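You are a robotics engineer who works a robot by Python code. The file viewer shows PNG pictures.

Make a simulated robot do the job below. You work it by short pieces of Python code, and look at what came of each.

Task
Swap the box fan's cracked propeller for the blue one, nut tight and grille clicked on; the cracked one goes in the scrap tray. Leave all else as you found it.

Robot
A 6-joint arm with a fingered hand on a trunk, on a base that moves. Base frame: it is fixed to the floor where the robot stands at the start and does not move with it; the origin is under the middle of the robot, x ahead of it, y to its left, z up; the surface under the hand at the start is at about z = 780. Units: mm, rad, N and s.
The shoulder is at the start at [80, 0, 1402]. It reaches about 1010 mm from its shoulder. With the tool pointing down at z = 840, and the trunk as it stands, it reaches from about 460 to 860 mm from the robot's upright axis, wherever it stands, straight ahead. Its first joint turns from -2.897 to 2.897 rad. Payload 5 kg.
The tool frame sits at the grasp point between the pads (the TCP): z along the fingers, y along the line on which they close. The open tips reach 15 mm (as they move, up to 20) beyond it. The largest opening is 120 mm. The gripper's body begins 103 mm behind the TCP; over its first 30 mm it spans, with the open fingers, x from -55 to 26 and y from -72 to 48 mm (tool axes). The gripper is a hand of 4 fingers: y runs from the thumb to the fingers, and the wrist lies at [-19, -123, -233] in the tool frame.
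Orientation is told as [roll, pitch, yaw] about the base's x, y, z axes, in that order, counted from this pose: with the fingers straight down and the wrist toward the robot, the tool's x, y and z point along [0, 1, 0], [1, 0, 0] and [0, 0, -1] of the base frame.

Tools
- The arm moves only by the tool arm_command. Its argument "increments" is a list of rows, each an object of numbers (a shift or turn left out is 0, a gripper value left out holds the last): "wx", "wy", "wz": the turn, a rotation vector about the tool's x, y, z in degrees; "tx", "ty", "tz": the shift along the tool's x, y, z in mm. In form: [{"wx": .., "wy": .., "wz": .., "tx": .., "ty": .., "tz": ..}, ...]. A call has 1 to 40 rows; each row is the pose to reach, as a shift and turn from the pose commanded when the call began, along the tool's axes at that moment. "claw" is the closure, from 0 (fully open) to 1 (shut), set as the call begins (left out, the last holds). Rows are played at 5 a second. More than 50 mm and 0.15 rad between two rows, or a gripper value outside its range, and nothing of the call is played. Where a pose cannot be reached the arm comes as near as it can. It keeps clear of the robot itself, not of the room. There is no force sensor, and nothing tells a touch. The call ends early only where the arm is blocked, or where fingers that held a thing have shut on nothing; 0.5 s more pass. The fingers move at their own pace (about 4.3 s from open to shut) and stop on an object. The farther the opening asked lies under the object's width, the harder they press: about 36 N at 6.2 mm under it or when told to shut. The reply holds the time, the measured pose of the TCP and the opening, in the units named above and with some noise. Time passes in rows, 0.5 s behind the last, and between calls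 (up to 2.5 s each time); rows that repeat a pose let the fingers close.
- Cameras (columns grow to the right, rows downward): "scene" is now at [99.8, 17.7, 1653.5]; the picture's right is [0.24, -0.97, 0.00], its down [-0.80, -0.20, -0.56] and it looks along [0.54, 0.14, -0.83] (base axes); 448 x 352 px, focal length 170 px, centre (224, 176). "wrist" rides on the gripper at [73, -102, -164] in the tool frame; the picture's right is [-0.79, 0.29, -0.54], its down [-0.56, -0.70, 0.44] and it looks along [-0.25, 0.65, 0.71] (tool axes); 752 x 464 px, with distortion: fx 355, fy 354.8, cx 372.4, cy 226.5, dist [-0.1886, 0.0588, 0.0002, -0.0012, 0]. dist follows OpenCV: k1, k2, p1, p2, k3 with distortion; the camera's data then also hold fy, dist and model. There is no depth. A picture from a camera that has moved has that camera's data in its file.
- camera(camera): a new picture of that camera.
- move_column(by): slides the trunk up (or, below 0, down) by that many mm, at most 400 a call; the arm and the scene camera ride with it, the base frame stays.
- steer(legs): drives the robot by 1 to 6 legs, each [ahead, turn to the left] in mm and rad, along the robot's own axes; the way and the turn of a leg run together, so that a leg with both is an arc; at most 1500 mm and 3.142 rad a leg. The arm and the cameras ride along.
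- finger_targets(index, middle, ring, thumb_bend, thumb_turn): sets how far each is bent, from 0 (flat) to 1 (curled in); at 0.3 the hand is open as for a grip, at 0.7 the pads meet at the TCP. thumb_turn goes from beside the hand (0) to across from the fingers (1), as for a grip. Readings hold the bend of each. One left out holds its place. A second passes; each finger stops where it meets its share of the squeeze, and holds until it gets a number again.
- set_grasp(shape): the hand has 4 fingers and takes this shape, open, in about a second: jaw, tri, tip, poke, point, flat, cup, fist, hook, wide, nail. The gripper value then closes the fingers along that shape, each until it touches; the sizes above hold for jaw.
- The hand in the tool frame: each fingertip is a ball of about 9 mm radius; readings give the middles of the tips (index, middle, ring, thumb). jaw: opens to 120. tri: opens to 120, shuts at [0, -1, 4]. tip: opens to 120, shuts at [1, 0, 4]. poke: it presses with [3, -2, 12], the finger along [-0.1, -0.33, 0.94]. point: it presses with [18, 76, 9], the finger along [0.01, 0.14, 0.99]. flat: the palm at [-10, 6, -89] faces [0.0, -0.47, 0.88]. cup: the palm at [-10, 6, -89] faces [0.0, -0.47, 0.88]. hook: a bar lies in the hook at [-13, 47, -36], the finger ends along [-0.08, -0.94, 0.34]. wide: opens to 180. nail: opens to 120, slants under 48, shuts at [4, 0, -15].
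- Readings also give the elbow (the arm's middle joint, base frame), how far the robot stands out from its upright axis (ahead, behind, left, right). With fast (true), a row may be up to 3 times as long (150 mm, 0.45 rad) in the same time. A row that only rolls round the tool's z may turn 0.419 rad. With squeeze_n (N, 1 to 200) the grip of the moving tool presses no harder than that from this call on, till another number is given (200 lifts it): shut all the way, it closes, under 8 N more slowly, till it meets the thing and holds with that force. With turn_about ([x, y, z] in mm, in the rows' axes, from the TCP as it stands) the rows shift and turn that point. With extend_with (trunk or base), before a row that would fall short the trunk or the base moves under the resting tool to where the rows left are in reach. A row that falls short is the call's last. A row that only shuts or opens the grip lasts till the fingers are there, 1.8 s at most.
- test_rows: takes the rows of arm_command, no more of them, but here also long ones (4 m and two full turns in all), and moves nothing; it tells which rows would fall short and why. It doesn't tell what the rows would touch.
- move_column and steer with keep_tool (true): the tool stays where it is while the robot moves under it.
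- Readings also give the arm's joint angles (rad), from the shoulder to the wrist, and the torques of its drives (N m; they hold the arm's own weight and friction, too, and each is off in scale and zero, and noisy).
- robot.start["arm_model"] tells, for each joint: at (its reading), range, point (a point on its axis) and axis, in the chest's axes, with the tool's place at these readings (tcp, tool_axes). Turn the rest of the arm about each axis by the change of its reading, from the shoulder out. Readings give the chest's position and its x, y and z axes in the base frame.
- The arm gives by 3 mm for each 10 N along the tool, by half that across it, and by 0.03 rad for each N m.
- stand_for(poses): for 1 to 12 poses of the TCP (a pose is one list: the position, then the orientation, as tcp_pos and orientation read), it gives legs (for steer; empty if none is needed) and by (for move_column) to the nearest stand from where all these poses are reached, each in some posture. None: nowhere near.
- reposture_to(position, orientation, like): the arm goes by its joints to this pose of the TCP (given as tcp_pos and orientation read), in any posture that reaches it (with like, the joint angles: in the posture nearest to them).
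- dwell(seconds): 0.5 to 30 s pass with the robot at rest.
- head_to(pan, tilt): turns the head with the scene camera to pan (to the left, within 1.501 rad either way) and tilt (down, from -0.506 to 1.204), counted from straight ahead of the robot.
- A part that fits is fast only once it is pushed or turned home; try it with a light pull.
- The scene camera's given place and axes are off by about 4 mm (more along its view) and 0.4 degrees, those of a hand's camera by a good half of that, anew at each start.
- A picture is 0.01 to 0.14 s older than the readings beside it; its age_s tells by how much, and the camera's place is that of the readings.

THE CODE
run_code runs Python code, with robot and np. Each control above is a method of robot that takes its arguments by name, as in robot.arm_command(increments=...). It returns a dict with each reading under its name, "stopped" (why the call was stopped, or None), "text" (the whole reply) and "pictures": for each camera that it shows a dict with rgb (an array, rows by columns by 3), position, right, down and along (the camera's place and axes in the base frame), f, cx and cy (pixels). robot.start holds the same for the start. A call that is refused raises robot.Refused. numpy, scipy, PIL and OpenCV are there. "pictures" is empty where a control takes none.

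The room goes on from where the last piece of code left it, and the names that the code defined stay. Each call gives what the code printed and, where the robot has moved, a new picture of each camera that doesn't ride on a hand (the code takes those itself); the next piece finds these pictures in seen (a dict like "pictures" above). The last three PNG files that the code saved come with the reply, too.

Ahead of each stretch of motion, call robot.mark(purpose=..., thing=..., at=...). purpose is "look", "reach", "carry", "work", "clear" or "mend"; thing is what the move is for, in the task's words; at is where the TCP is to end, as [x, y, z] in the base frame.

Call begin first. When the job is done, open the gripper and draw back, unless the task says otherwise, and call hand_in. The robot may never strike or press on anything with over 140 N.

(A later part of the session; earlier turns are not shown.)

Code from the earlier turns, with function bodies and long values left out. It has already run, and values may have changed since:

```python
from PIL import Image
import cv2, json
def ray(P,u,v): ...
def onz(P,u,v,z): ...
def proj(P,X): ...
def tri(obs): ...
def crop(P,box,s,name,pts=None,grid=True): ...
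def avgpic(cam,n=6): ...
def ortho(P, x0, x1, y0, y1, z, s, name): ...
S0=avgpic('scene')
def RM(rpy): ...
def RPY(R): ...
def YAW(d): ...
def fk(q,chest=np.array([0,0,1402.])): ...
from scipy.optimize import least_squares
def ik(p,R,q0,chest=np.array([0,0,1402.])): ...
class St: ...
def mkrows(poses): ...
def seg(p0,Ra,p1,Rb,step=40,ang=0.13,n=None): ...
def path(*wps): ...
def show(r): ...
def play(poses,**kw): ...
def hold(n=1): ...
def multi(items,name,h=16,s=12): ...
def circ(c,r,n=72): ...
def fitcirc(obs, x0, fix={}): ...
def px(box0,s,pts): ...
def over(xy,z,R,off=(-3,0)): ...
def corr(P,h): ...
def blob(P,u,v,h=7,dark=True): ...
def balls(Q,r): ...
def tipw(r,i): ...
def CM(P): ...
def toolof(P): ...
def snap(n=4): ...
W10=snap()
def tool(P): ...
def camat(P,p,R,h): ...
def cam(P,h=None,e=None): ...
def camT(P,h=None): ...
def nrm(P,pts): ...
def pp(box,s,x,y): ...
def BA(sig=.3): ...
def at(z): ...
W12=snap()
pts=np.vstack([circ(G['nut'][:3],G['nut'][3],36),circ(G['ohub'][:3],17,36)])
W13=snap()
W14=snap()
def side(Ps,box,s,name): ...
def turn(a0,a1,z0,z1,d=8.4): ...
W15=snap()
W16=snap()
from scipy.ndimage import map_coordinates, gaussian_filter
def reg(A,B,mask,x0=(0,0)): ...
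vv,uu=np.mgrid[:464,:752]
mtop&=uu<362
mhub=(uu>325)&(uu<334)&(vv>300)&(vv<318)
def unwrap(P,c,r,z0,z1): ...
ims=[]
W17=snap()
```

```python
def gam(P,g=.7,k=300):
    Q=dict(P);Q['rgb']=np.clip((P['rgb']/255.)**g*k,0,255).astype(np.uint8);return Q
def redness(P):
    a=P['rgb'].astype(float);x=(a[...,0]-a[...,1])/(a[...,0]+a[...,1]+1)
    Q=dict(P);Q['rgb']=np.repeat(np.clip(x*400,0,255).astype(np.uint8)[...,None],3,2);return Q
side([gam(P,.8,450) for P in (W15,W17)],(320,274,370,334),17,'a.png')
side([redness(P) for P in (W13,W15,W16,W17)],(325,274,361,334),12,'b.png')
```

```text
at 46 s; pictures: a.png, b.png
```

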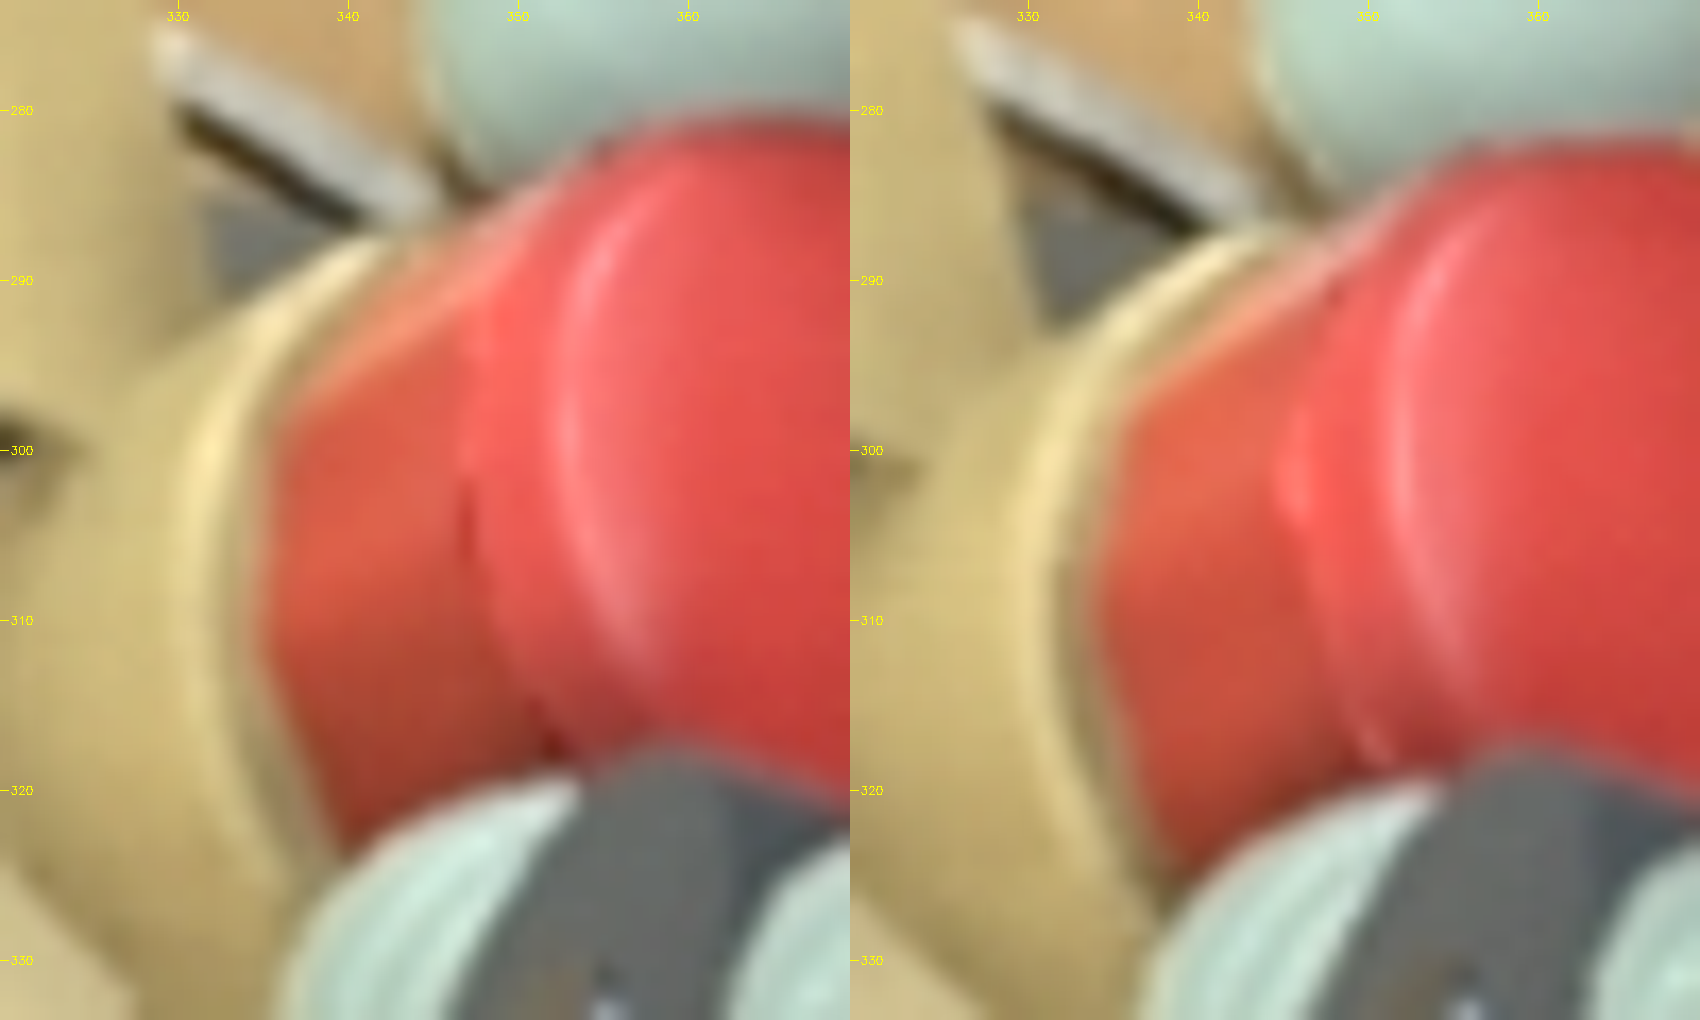

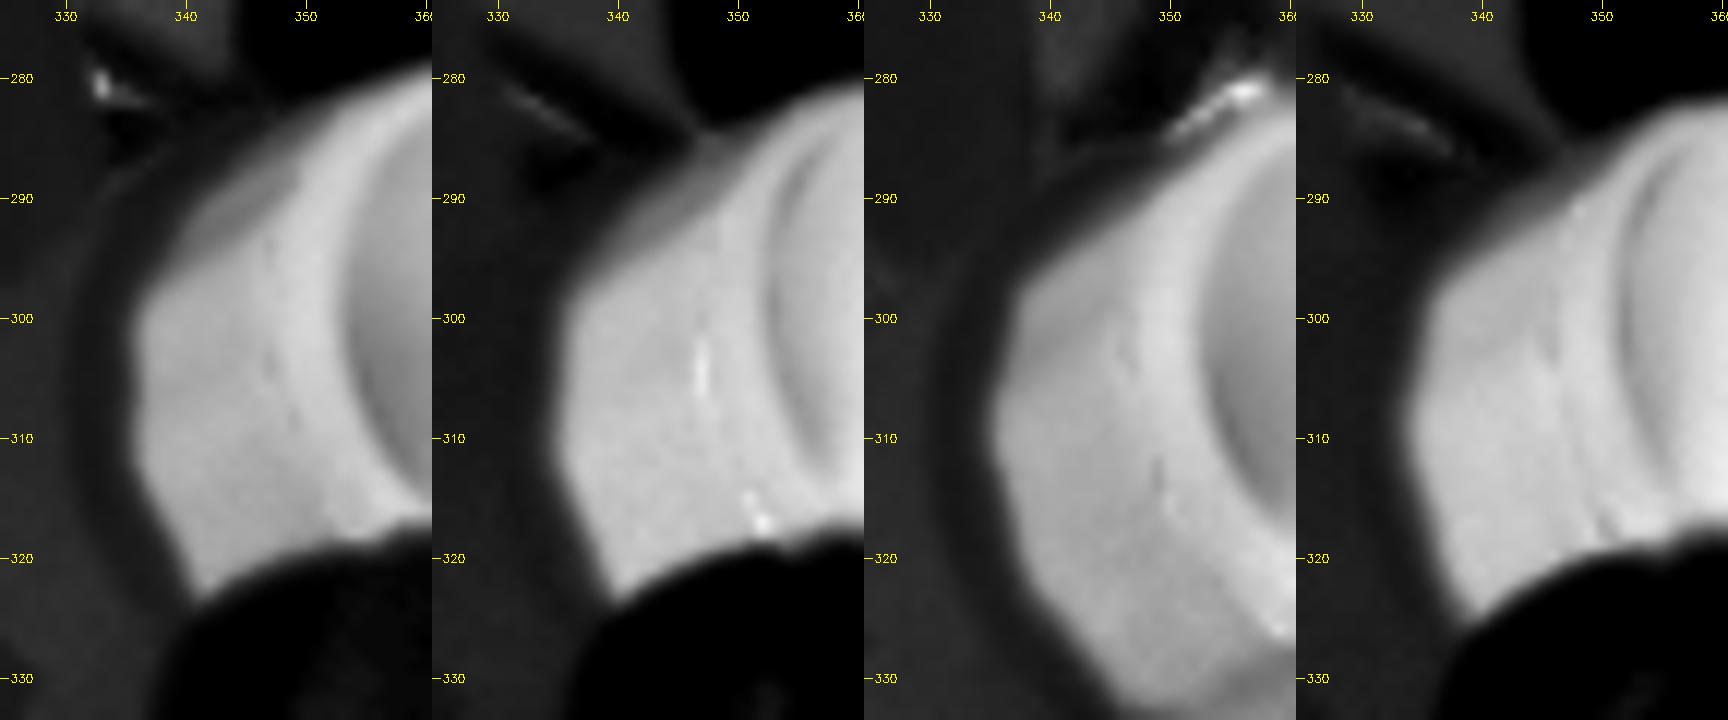

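```python
r=play([(at(867.5),YAW(130))]*3+turn(130,-70,867.5,866.7,d=14.3),claw=0.62)
W18=snap()
print('nut top',reg(W12,W18,mtop,(0,2)));print('hub',reg(W12,W18,mhub,(0,2)))
r=play(hold(4)+turn(-70,130,866.7,870.5),claw=1)
W19=snap()
side([W16,W18],(310,250,410,370),8,'a.png');side([W17,W19],(310,250,410,370),8,'b.png')
```

```text
t 50.0 stopped None | tcp [633.2, 168.3, 865.8] rpy [  0.4   -0.34 -70.02] | cmd [633.3 168.  866.7] [  0.   0. -70.] | gap 46.5
   tips [[11.6, 32.3, 4.8], [-11.2, 32.3, 4.1], [-32.9, -9.7, -66.2], [0.6, -33.6, 3.2]] bend [0.55, 0.55, 0.95, 0.54, 1.0] 
   q [-0.515, 0.483, 0.0, 1.314, -0.67, -1.845, 1.566] tau [1.73, 20.61, 0.12, 9.42, -1.29, 0.19, -0.08] chest [0.8, 1.8, 1401.6]
nut top (array([-0.84,  2.1 ,  0.94]), np.float64(2.551386240758969))
hub (array([-2.07,  3.22,  0.97]), np.float64(3.4617877915301616))
t 57.2 stopped None | tcp [634.6, 167.7, 868.1] rpy [ -0.29  -0.23 130.12] | cmd [633.3 168.  870.5] [  0.   0. 130.] | gap 19.3
   tips [[10.4, 17.8, 5.6], [-11.5, 18.1, 4.3], [-32.4, -5.0, -77.3], [0.2, -21.2, 2.5]] bend [0.64, 0.65, 1.0, 0.62, 1.0] 
   q [-0.131, 0.771, 0.0, 0.808, 0.572, -1.906, -2.04] tau [-0.62, 25.02, -0.84, 9.7, 1.82, -0.9, -0.02] chest [0.2, -0.3, 1402.2]
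at 57 s; pictures: scene, a.png, b.png
```

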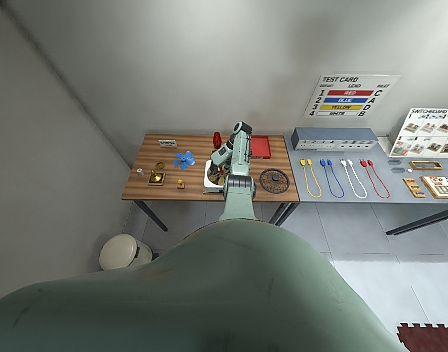

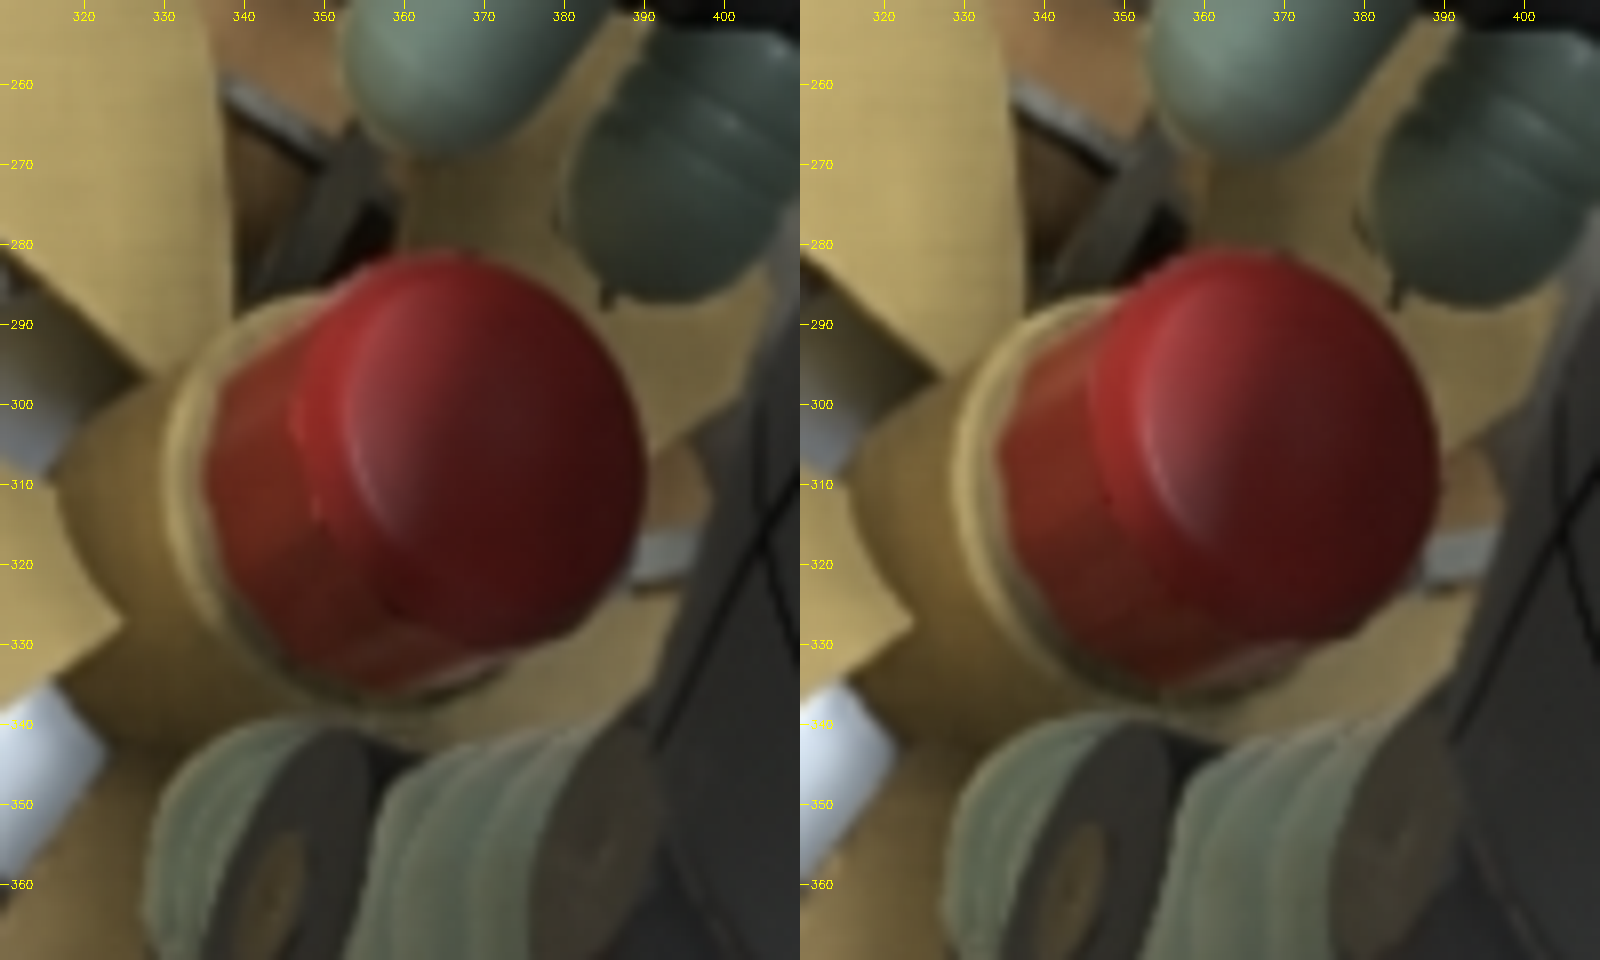

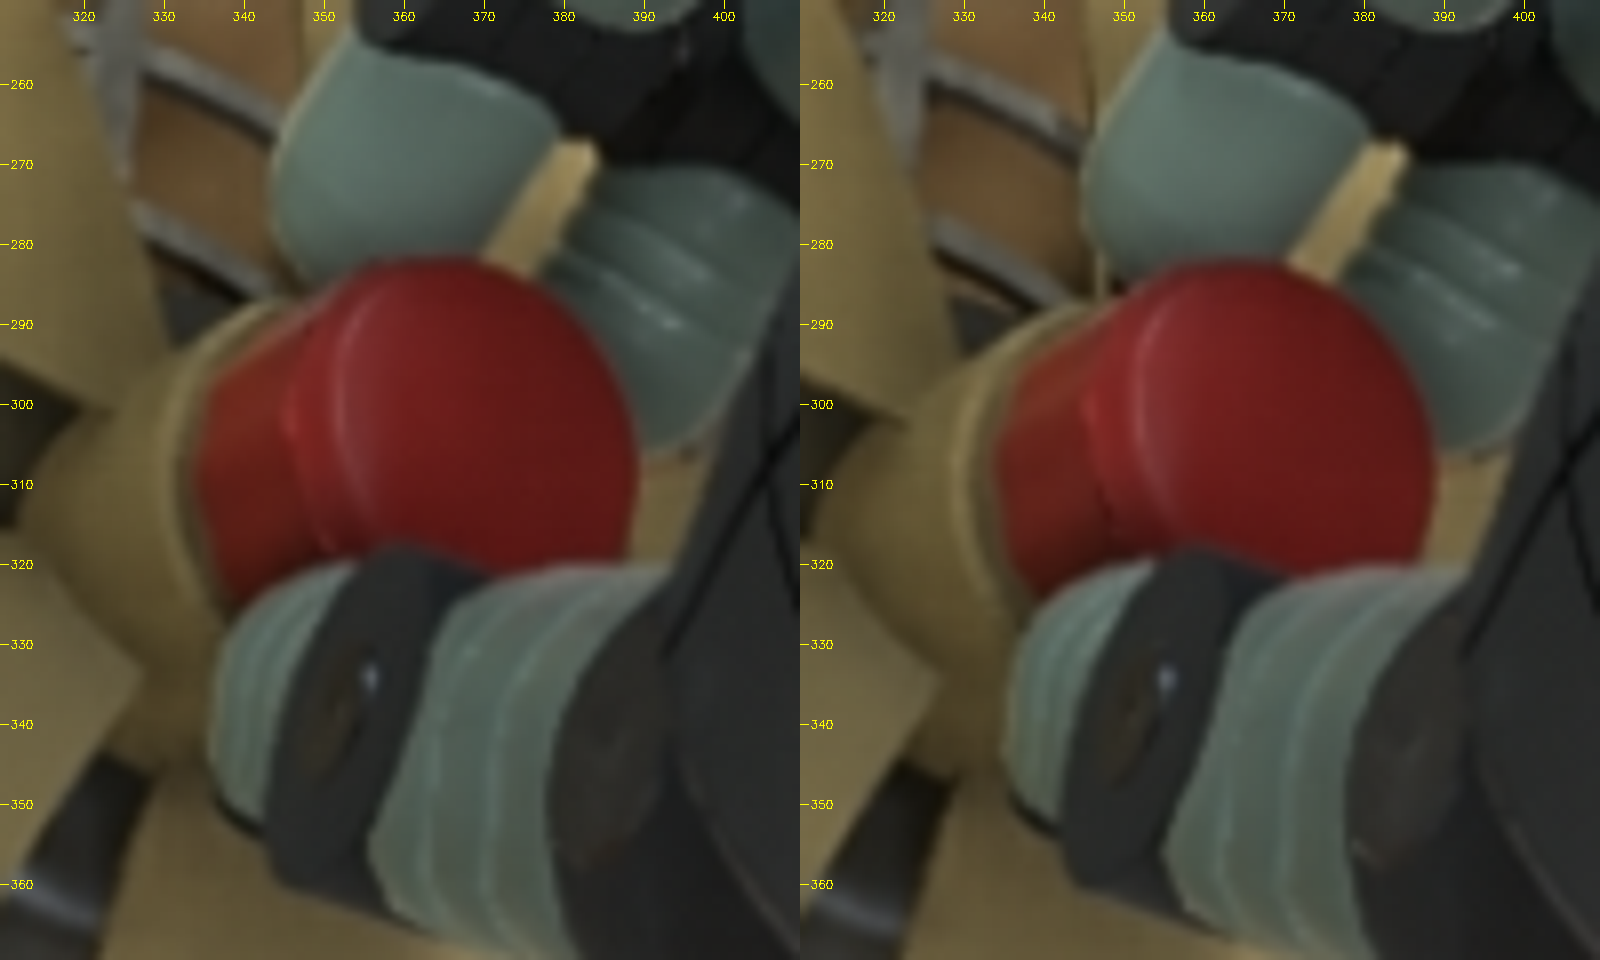

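```python
r=play([(at(869),YAW(130))]*3+turn(130,-70,869,867.3,d=14.3),claw=0.62)
W20=snap()
print('nut top',reg(W12,W20,mtop,(0,2)));print('hub',reg(W12,W20,mhub,(-2,3)))
r=play(hold(4)+turn(-70,130,867.3,871.8),claw=1)
W21=snap()
side([W18,W20],(310,250,410,370),8,'a.png');side([W19,W21],(310,250,410,370),8,'b.png')
```

```text
t 61.1 stopped None | tcp [632.0, 167.6, 866.1] rpy [  0.4   -0.29 -69.96] | cmd [633.3 168.  867.3] [  0.   0. -70.] | gap 45.7
   tips [[11.9, 32.1, 5.4], [-11.3, 32.2, 5.0], [-32.3, -8.3, -64.7], [-0.4, -32.7, 3.1]] bend [0.55, 0.55, 0.95, 0.55, 1.0] 
   q [-0.513, 0.483, 0.0, 1.314, -0.67, -1.847, 1.566] tau [2.52, 19.24, -0.05, 9.29, -1.54, -0.07, -0.13] chest [-0.2, 1.1, 1401.4]
nut top (array([-0.08,  2.2 ,  0.96]), np.float64(2.1753271512594585))
hub (array([-1.85,  3.74,  0.98]), np.float64(4.738450222323867))
t 68.1 stopped None | tcp [633.3, 167.8, 867.4] rpy [ -0.11  -0.29 130.29] | cmd [633.3 168.  871.8] [  0.   0. 130.] | gap 18.9
   tips [[10.6, 17.4, 5.2], [-13.3, 17.2, 3.8], [-33.4, -4.9, -77.0], [-0.4, -21.3, 2.6]] bend [0.64, 0.65, 1.0, 0.62, 1.0] 
   q [-0.131, 0.777, 0.0, 0.798, 0.571, -1.906, -2.044] tau [0.02, 27.63, 0.0, 11.27, 2.36, -1.46, 0.09] chest [0.6, 0.2, 1402.8]
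at 68 s; pictures: scene, a.png, b.png
```

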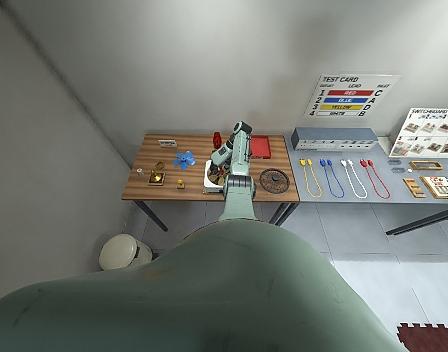

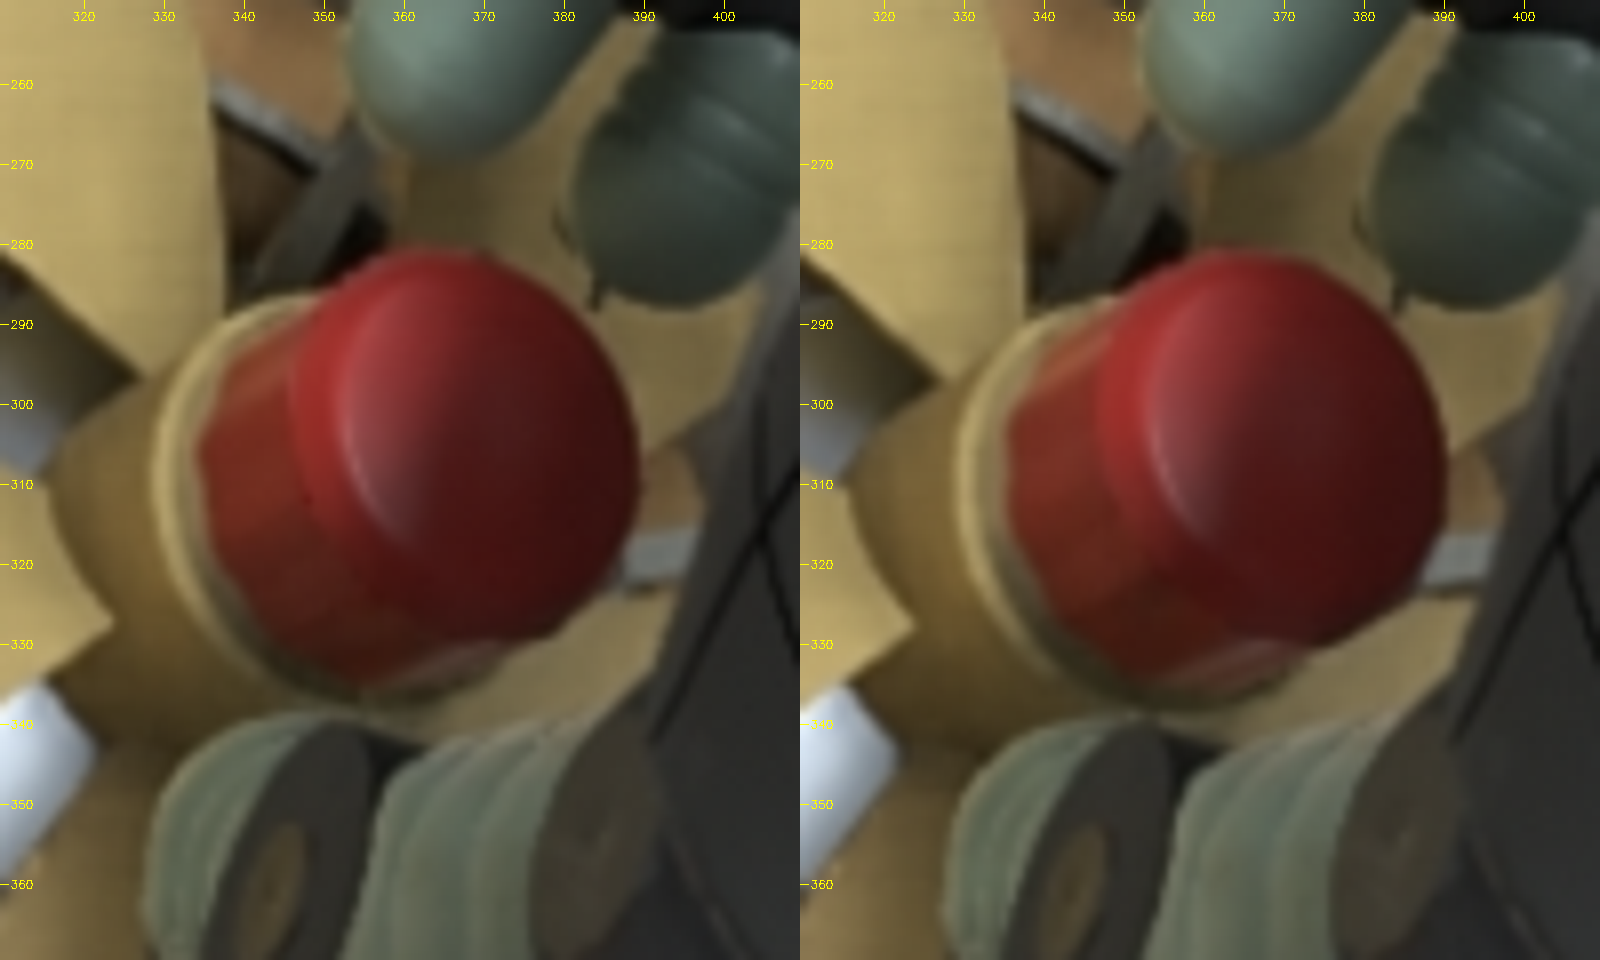

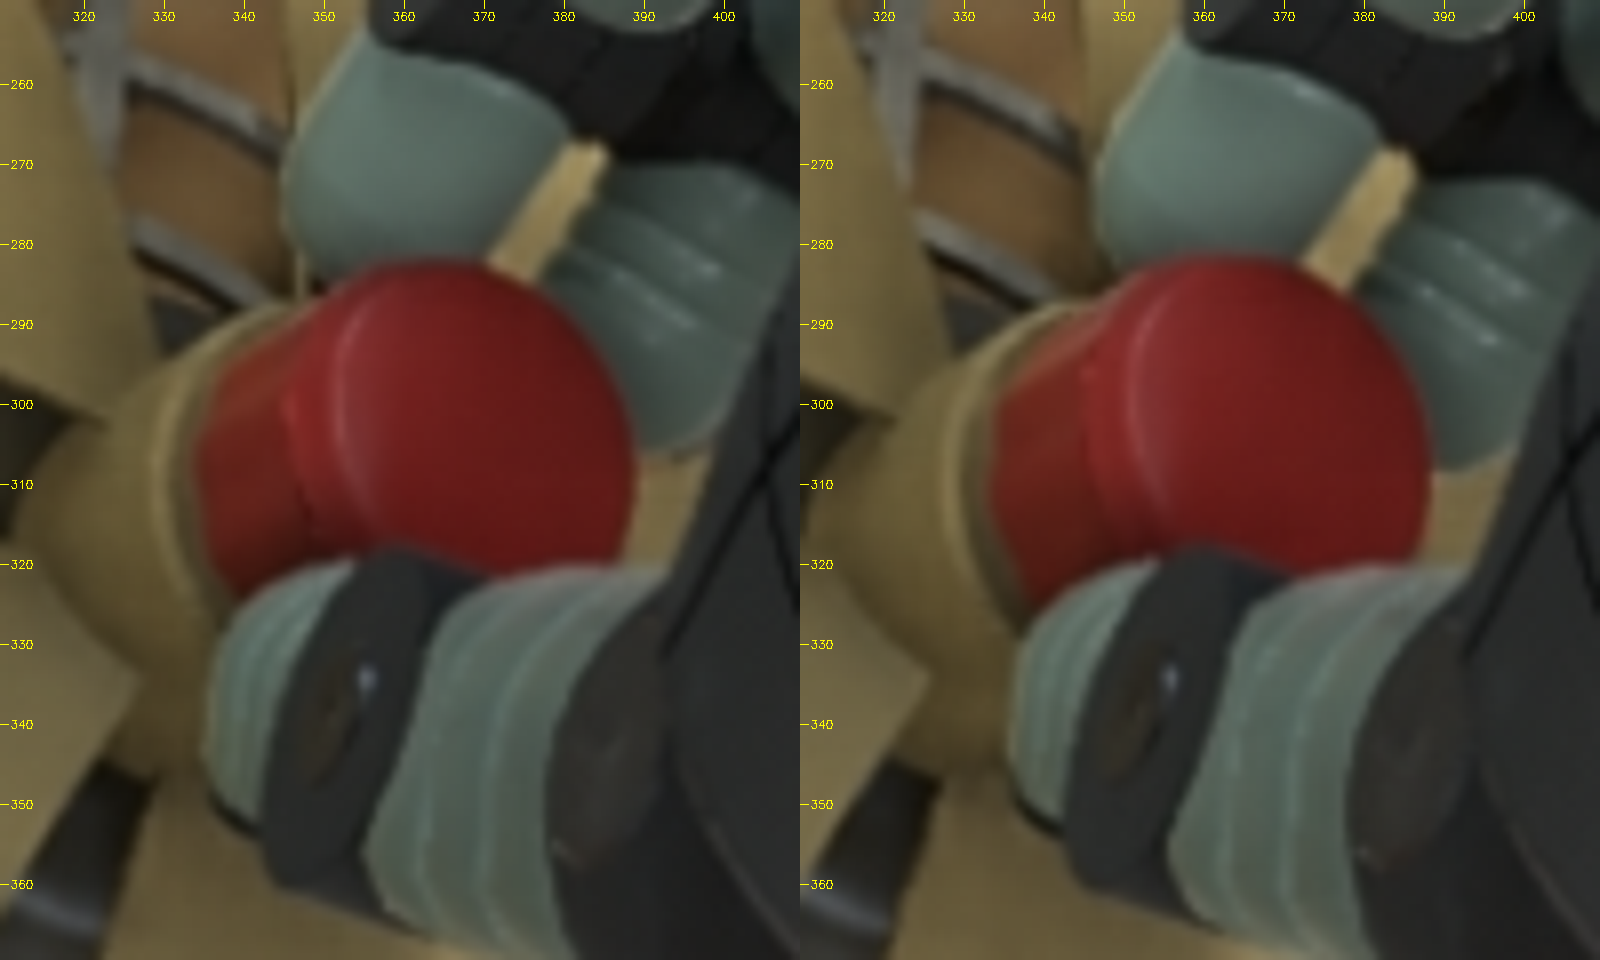

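```python
r=play([(at(869.3),YAW(130))]*3+turn(130,-70,869.3,867.8,d=14.3),claw=0.62)
W22=snap()
print('nut top',reg(W12,W22,mtop,(0,2)));print('hub',reg(W12,W22,mhub,(-2,3)))
r=play(hold(4)+turn(-70,130,867.8,872),claw=1)
W23=snap()
side([W20,W22],(310,250,410,370),8,'a.png');side([W21,W23],(310,250,410,370),8,'b.png')
```

```text
t 72.0 stopped None | tcp [633.4, 166.8, 867.7] rpy [  0.06  -0.17 -70.3 ] | cmd [633.3 168.  867.8] [  0.   0. -70.] | gap 46.6
   tips [[11.6, 31.8, 5.1], [-11.9, 31.2, 5.3], [-33.1, -8.5, -66.1], [0.3, -33.0, 2.6]] bend [0.54, 0.55, 0.95, 0.54, 1.0] 
   q [-0.511, 0.49, 0.0, 1.311, -0.668, -1.854, 1.562] tau [2.01, 19.4, -0.02, 9.95, -1.23, 0.1, -0.1] chest [0.2, 0.6, 1401.1]
nut top (array([-1.77,  0.58,  1.01]), np.float64(1.9449679512865705))
hub (array([-4.01,  2.87,  0.99]), np.float64(3.2704450666386413))
t 79.2 stopped None | tcp [633.6, 167.7, 867.9] rpy [  0.17  -0.23 129.95] | cmd [633.3 168.  872. ] [  0.   0. 130.] | gap 16.4
   tips [[10.7, 16.9, 6.1], [-12.6, 16.4, 4.3], [-33.2, -4.4, -77.8], [-0.3, -21.2, 3.3]] bend [0.64, 0.66, 1.0, 0.61, 1.0] 
   q [-0.131, 0.773, 0.0, 0.806, 0.571, -1.908, -2.033] tau [2.06, 25.75, 0.56, 10.78, 1.13, -1.59, 0.08] chest [0.8, 0.8, 1401.2]
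at 79 s; pictures: scene, a.png, b.png
```

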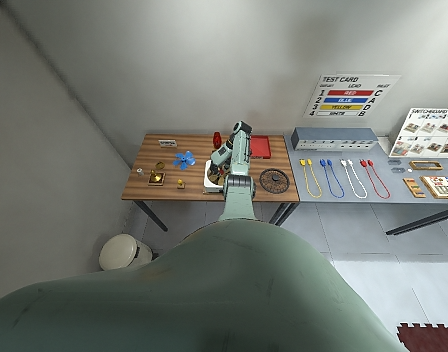

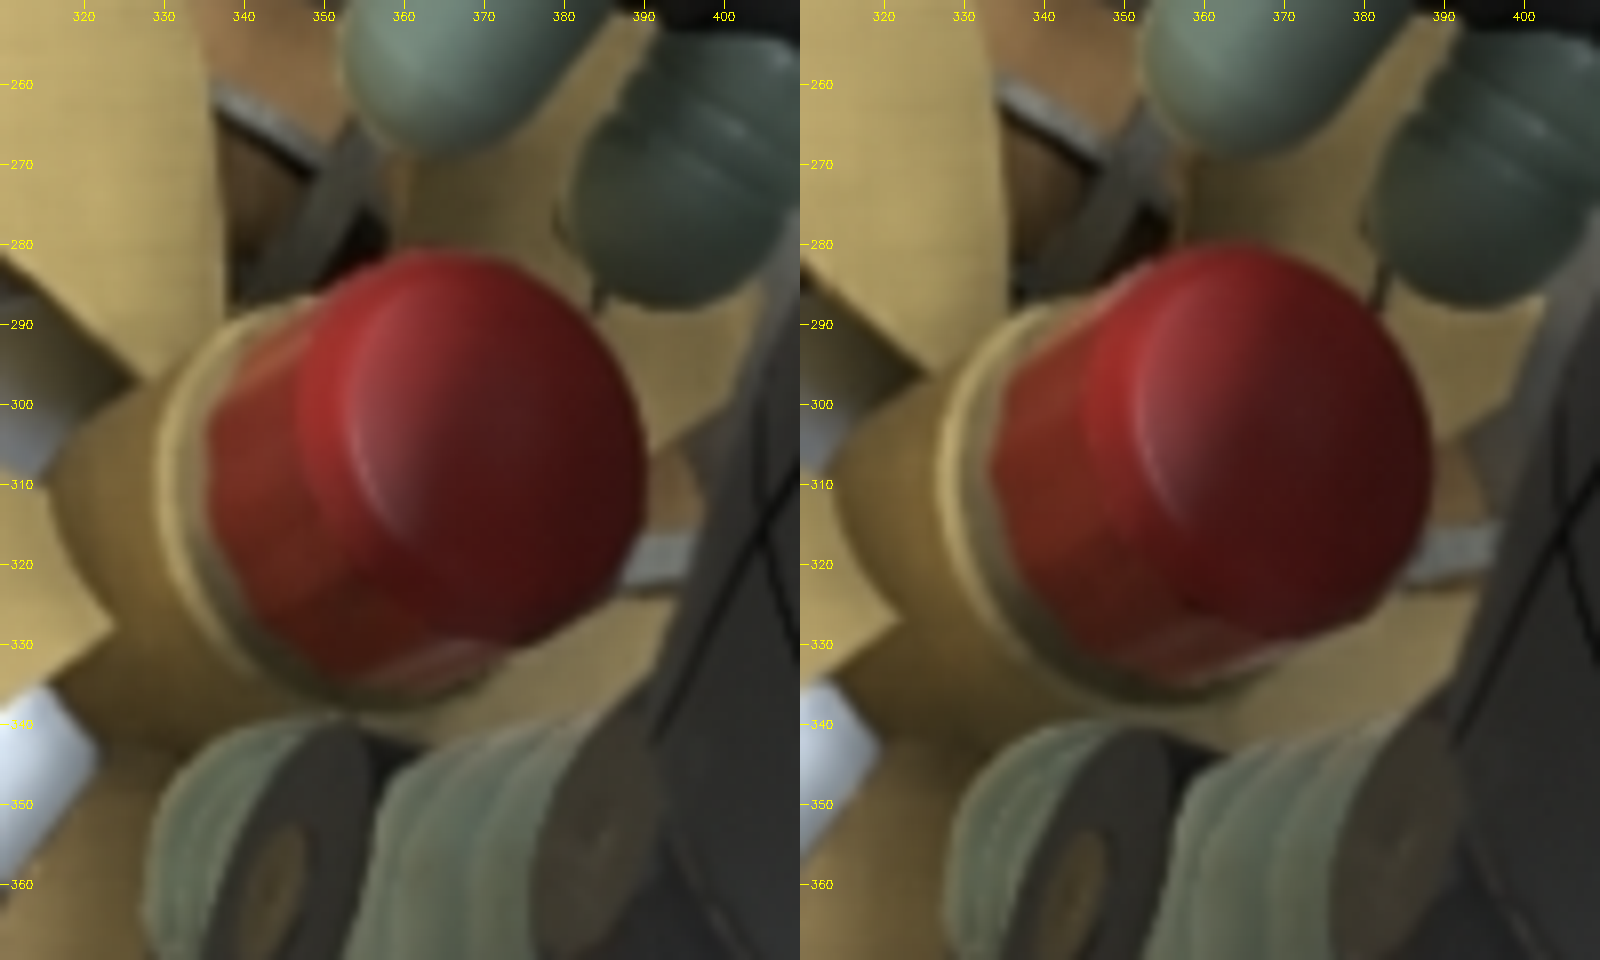

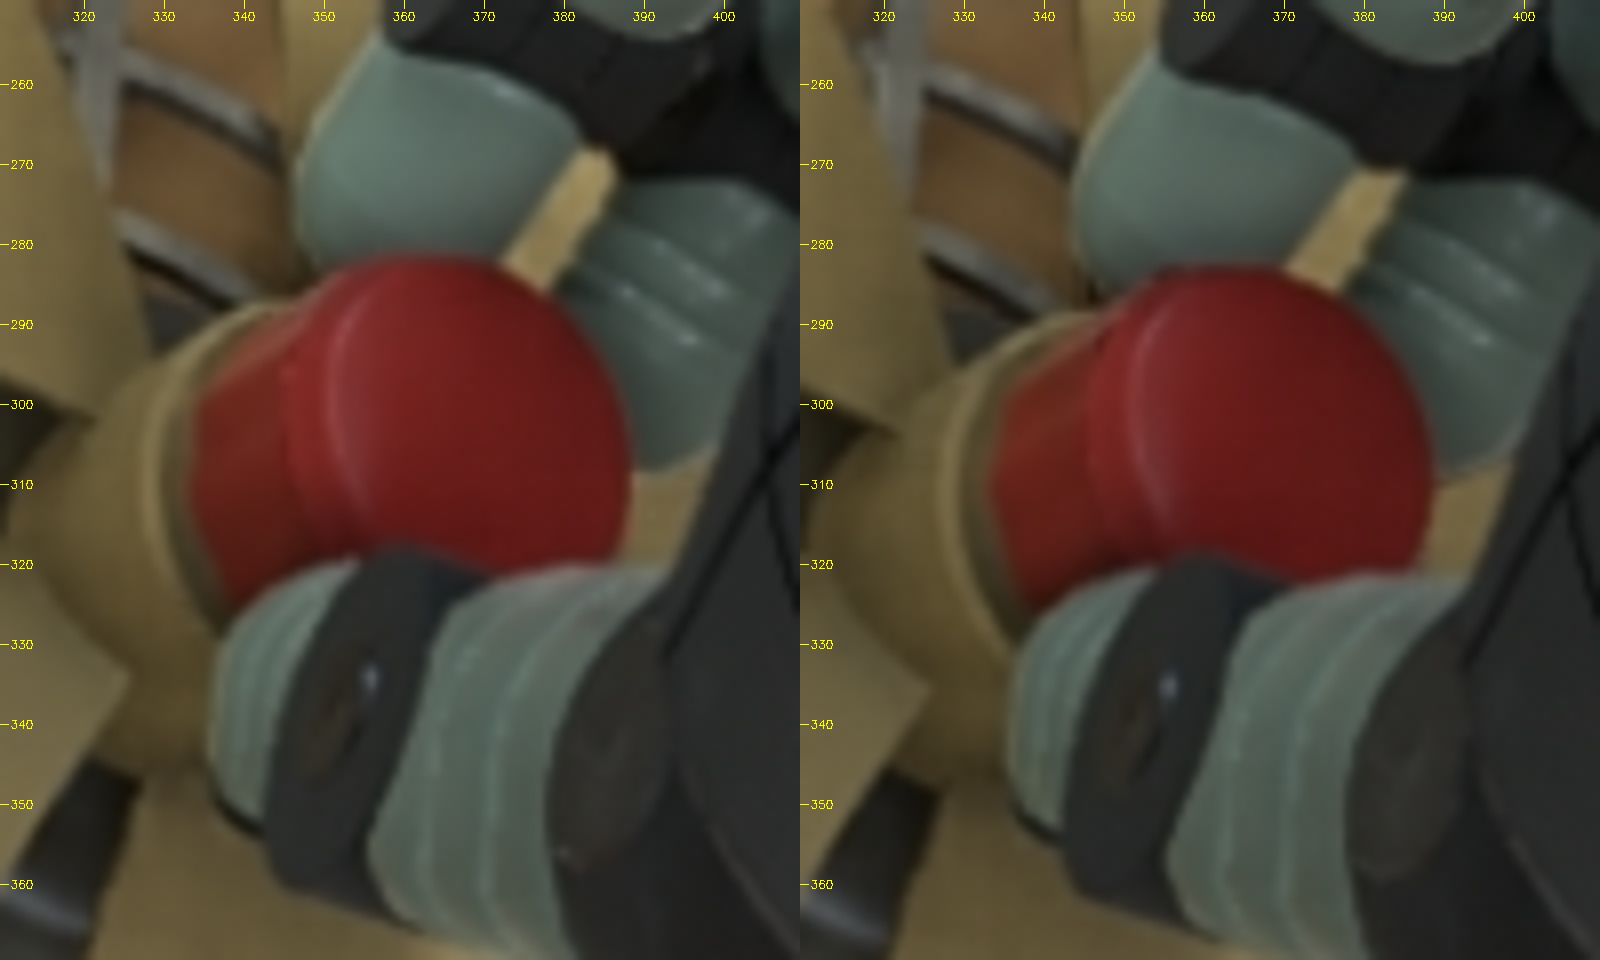

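```python
r=play([(at(869.8),YAW(130))]*3+turn(130,-70,869.8,868.3,d=14.3),claw=0.62)
W24=snap()
print('nut top',reg(W12,W24,mtop,(0,2)));print('hub',reg(W12,W24,mhub,(-4,3)))
r=play(hold(4)+turn(-70,130,868.3,872.5),claw=1)
W25=snap()
side([W22,W24],(310,250,410,370),8,'a.png');side([W23,W25],(310,250,410,370),8,'b.png')
```

```text
t 83.0 stopped None | tcp [632.5, 167.2, 866.8] rpy [  0.06  -0.29 -70.24] | cmd [633.3 168.  868.3] [  0.   0. -70.] | gap 46.0
   tips [[11.4, 32.1, 5.6], [-11.5, 31.8, 4.3], [-32.9, -8.0, -66.5], [0.4, -32.6, 4.0]] bend [0.55, 0.55, 0.95, 0.55, 1.0] 
   q [-0.513, 0.487, 0.0, 1.312, -0.672, -1.852, 1.562] tau [1.9, 19.95, 0.61, 10.24, -1.42, 0.21, -0.16] chest [0.5, 1.4, 1401.0]
nut top (array([-0.75,  1.11,  0.98]), np.float64(1.6627917964658467))
hub (array([-3.64,  3.27,  0.98]), np.float64(3.25531206166545))
t 90.2 stopped None | tcp [633.6, 167.5, 867.9] rpy [ -0.06  -0.34 130.12] | cmd [633.3 168.  872.5] [  0.   0. 130.] | gap 18.5
   tips [[10.1, 18.3, 4.6], [-11.8, 17.5, 3.2], [-33.2, -5.9, -78.0], [-1.5, -21.4, 2.5]] bend [0.64, 0.64, 1.0, 0.62, 1.0] 
   q [-0.131, 0.773, 0.0, 0.808, 0.571, -1.911, -2.039] tau [-0.25, 27.59, 1.02, 11.16, 2.11, -0.93, 0.01] chest [2.2, 0.4, 1401.4]
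at 90 s; pictures: scene, a.png, b.png
```

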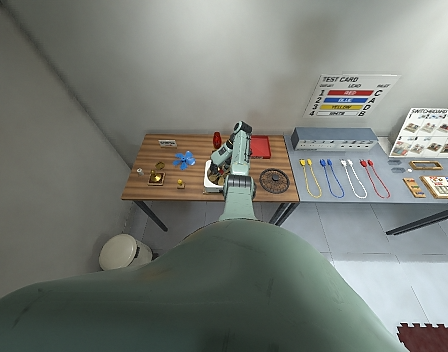

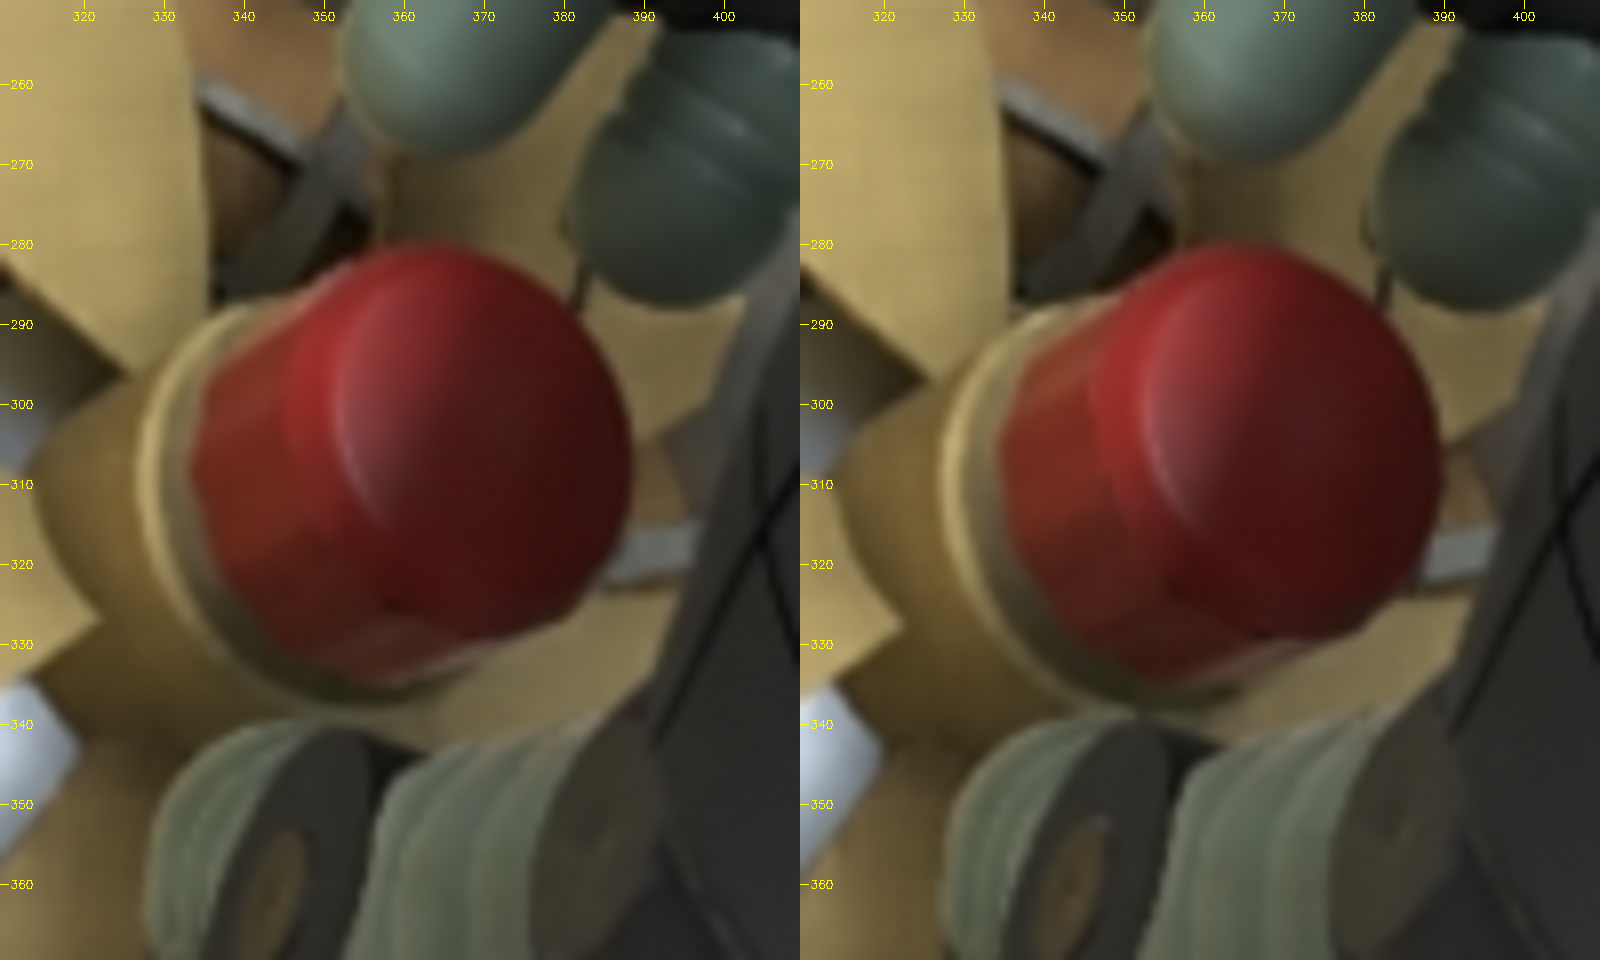

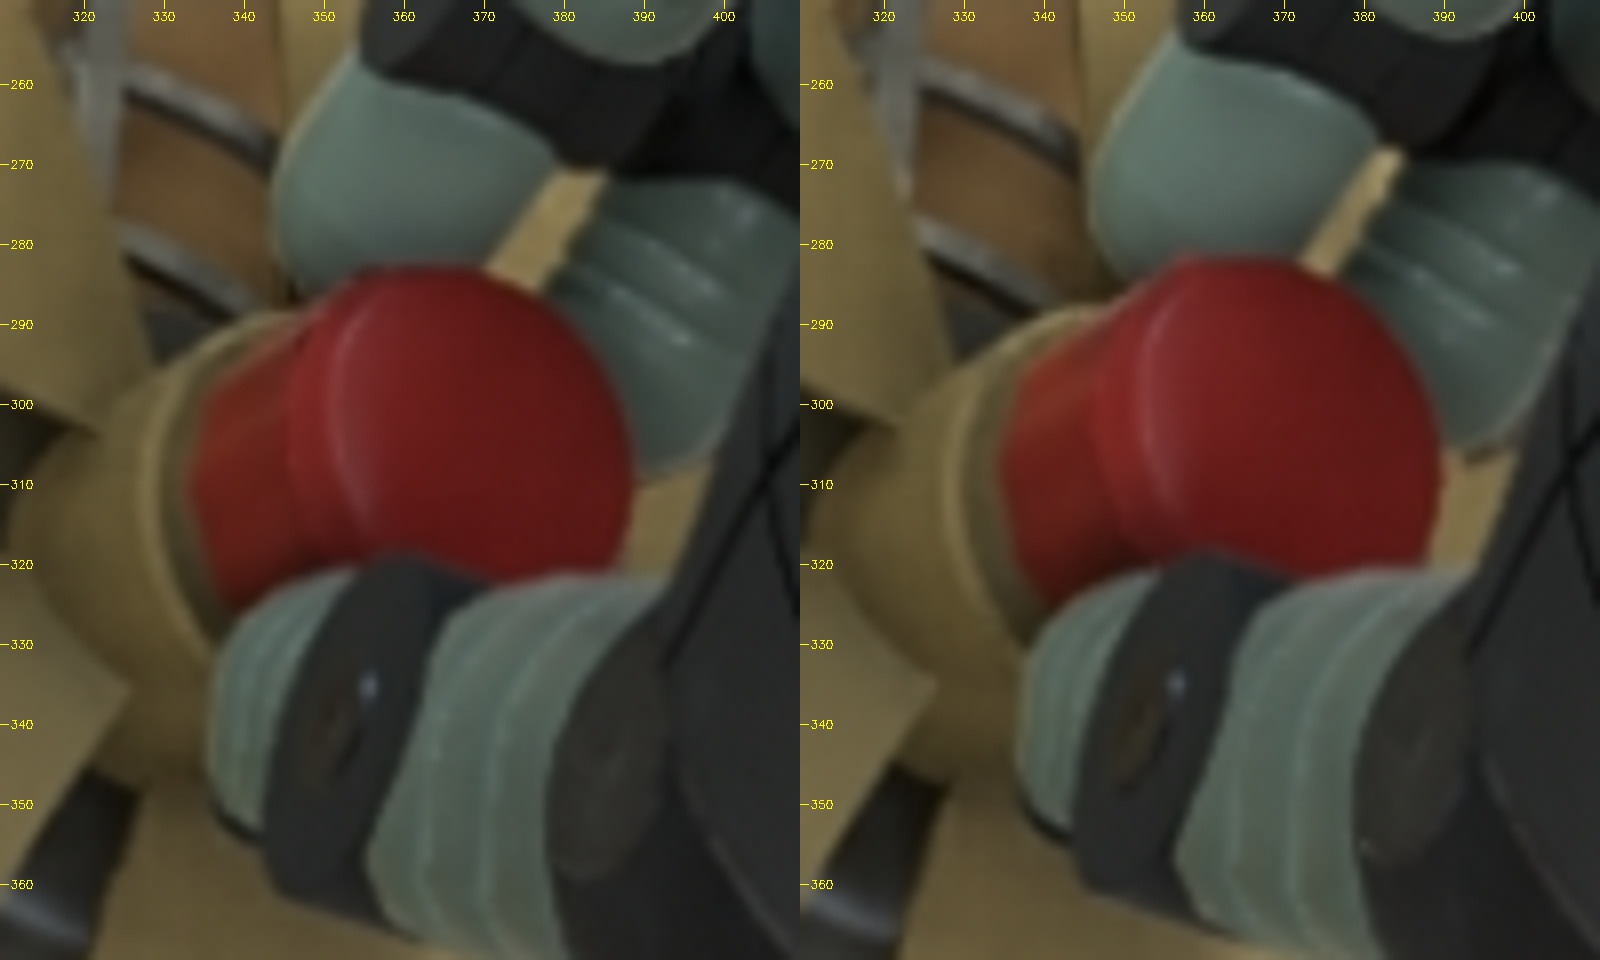

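```python
def unscrew(z):
    play([(at(z+1.2),YAW(130))]*3+turn(130,-70,z+1.2,z,d=14.3),claw=0.62)
    A=snap()
    a=reg(W12,A,mtop,(0,2))[0];b=reg(W12,A,mhub,(-4,3))[0];print('rel',a-b)
    play(hold(4)+turn(-70,130,z,z+4.2),claw=1)
    return A,snap()
W26,W27=unscrew(869)
side([W24,W26],(310,250,410,370),8,'a.png');side([W25,W27],(310,250,410,370),8,'b.png')
```

```text
t 94.1 stopped None | tcp [632.1, 166.6, 868.7] rpy [ -0.06  -0.06 -69.96] | cmd [633.3 168.  869. ] [  0.   0. -70.] | gap 46.5
   tips [[11.4, 31.8, 5.3], [-11.1, 32.6, 5.3], [-33.3, -7.5, -66.1], [-0.9, -33.1, 2.6]] bend [0.55, 0.55, 0.95, 0.54, 1.0] 
   q [-0.511, 0.489, 0.0, 1.318, -0.668, -1.855, 1.557] tau [1.26, 17.9, -0.48, 10.14, -1.48, 0.34, 0.08] chest [-0.4, -0.5, 1401.6]
rel [ 3.31 -2.96 -0.02]
t 101.3 stopped None | tcp [634.6, 168.7, 870.5] rpy [  0.    -0.06 130.23] | cmd [633.3 168.  873.2] [  0.   0. 130.] | gap 19.8
   tips [[11.2, 18.9, 4.0], [-11.4, 16.6, 3.8], [-33.5, -5.4, -78.5], [-0.2, -20.9, 2.9]] bend [0.64, 0.65, 1.0, 0.61, 1.0] 
   q [-0.133, 0.777, 0.0, 0.805, 0.569, -1.909, -2.037] tau [0.95, 26.74, -0.56, 10.65, 1.5, -1.61, 0.13] chest [2.6, -0.6, 1401.0]
at 101 s; pictures: scene, a.png, b.png
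```

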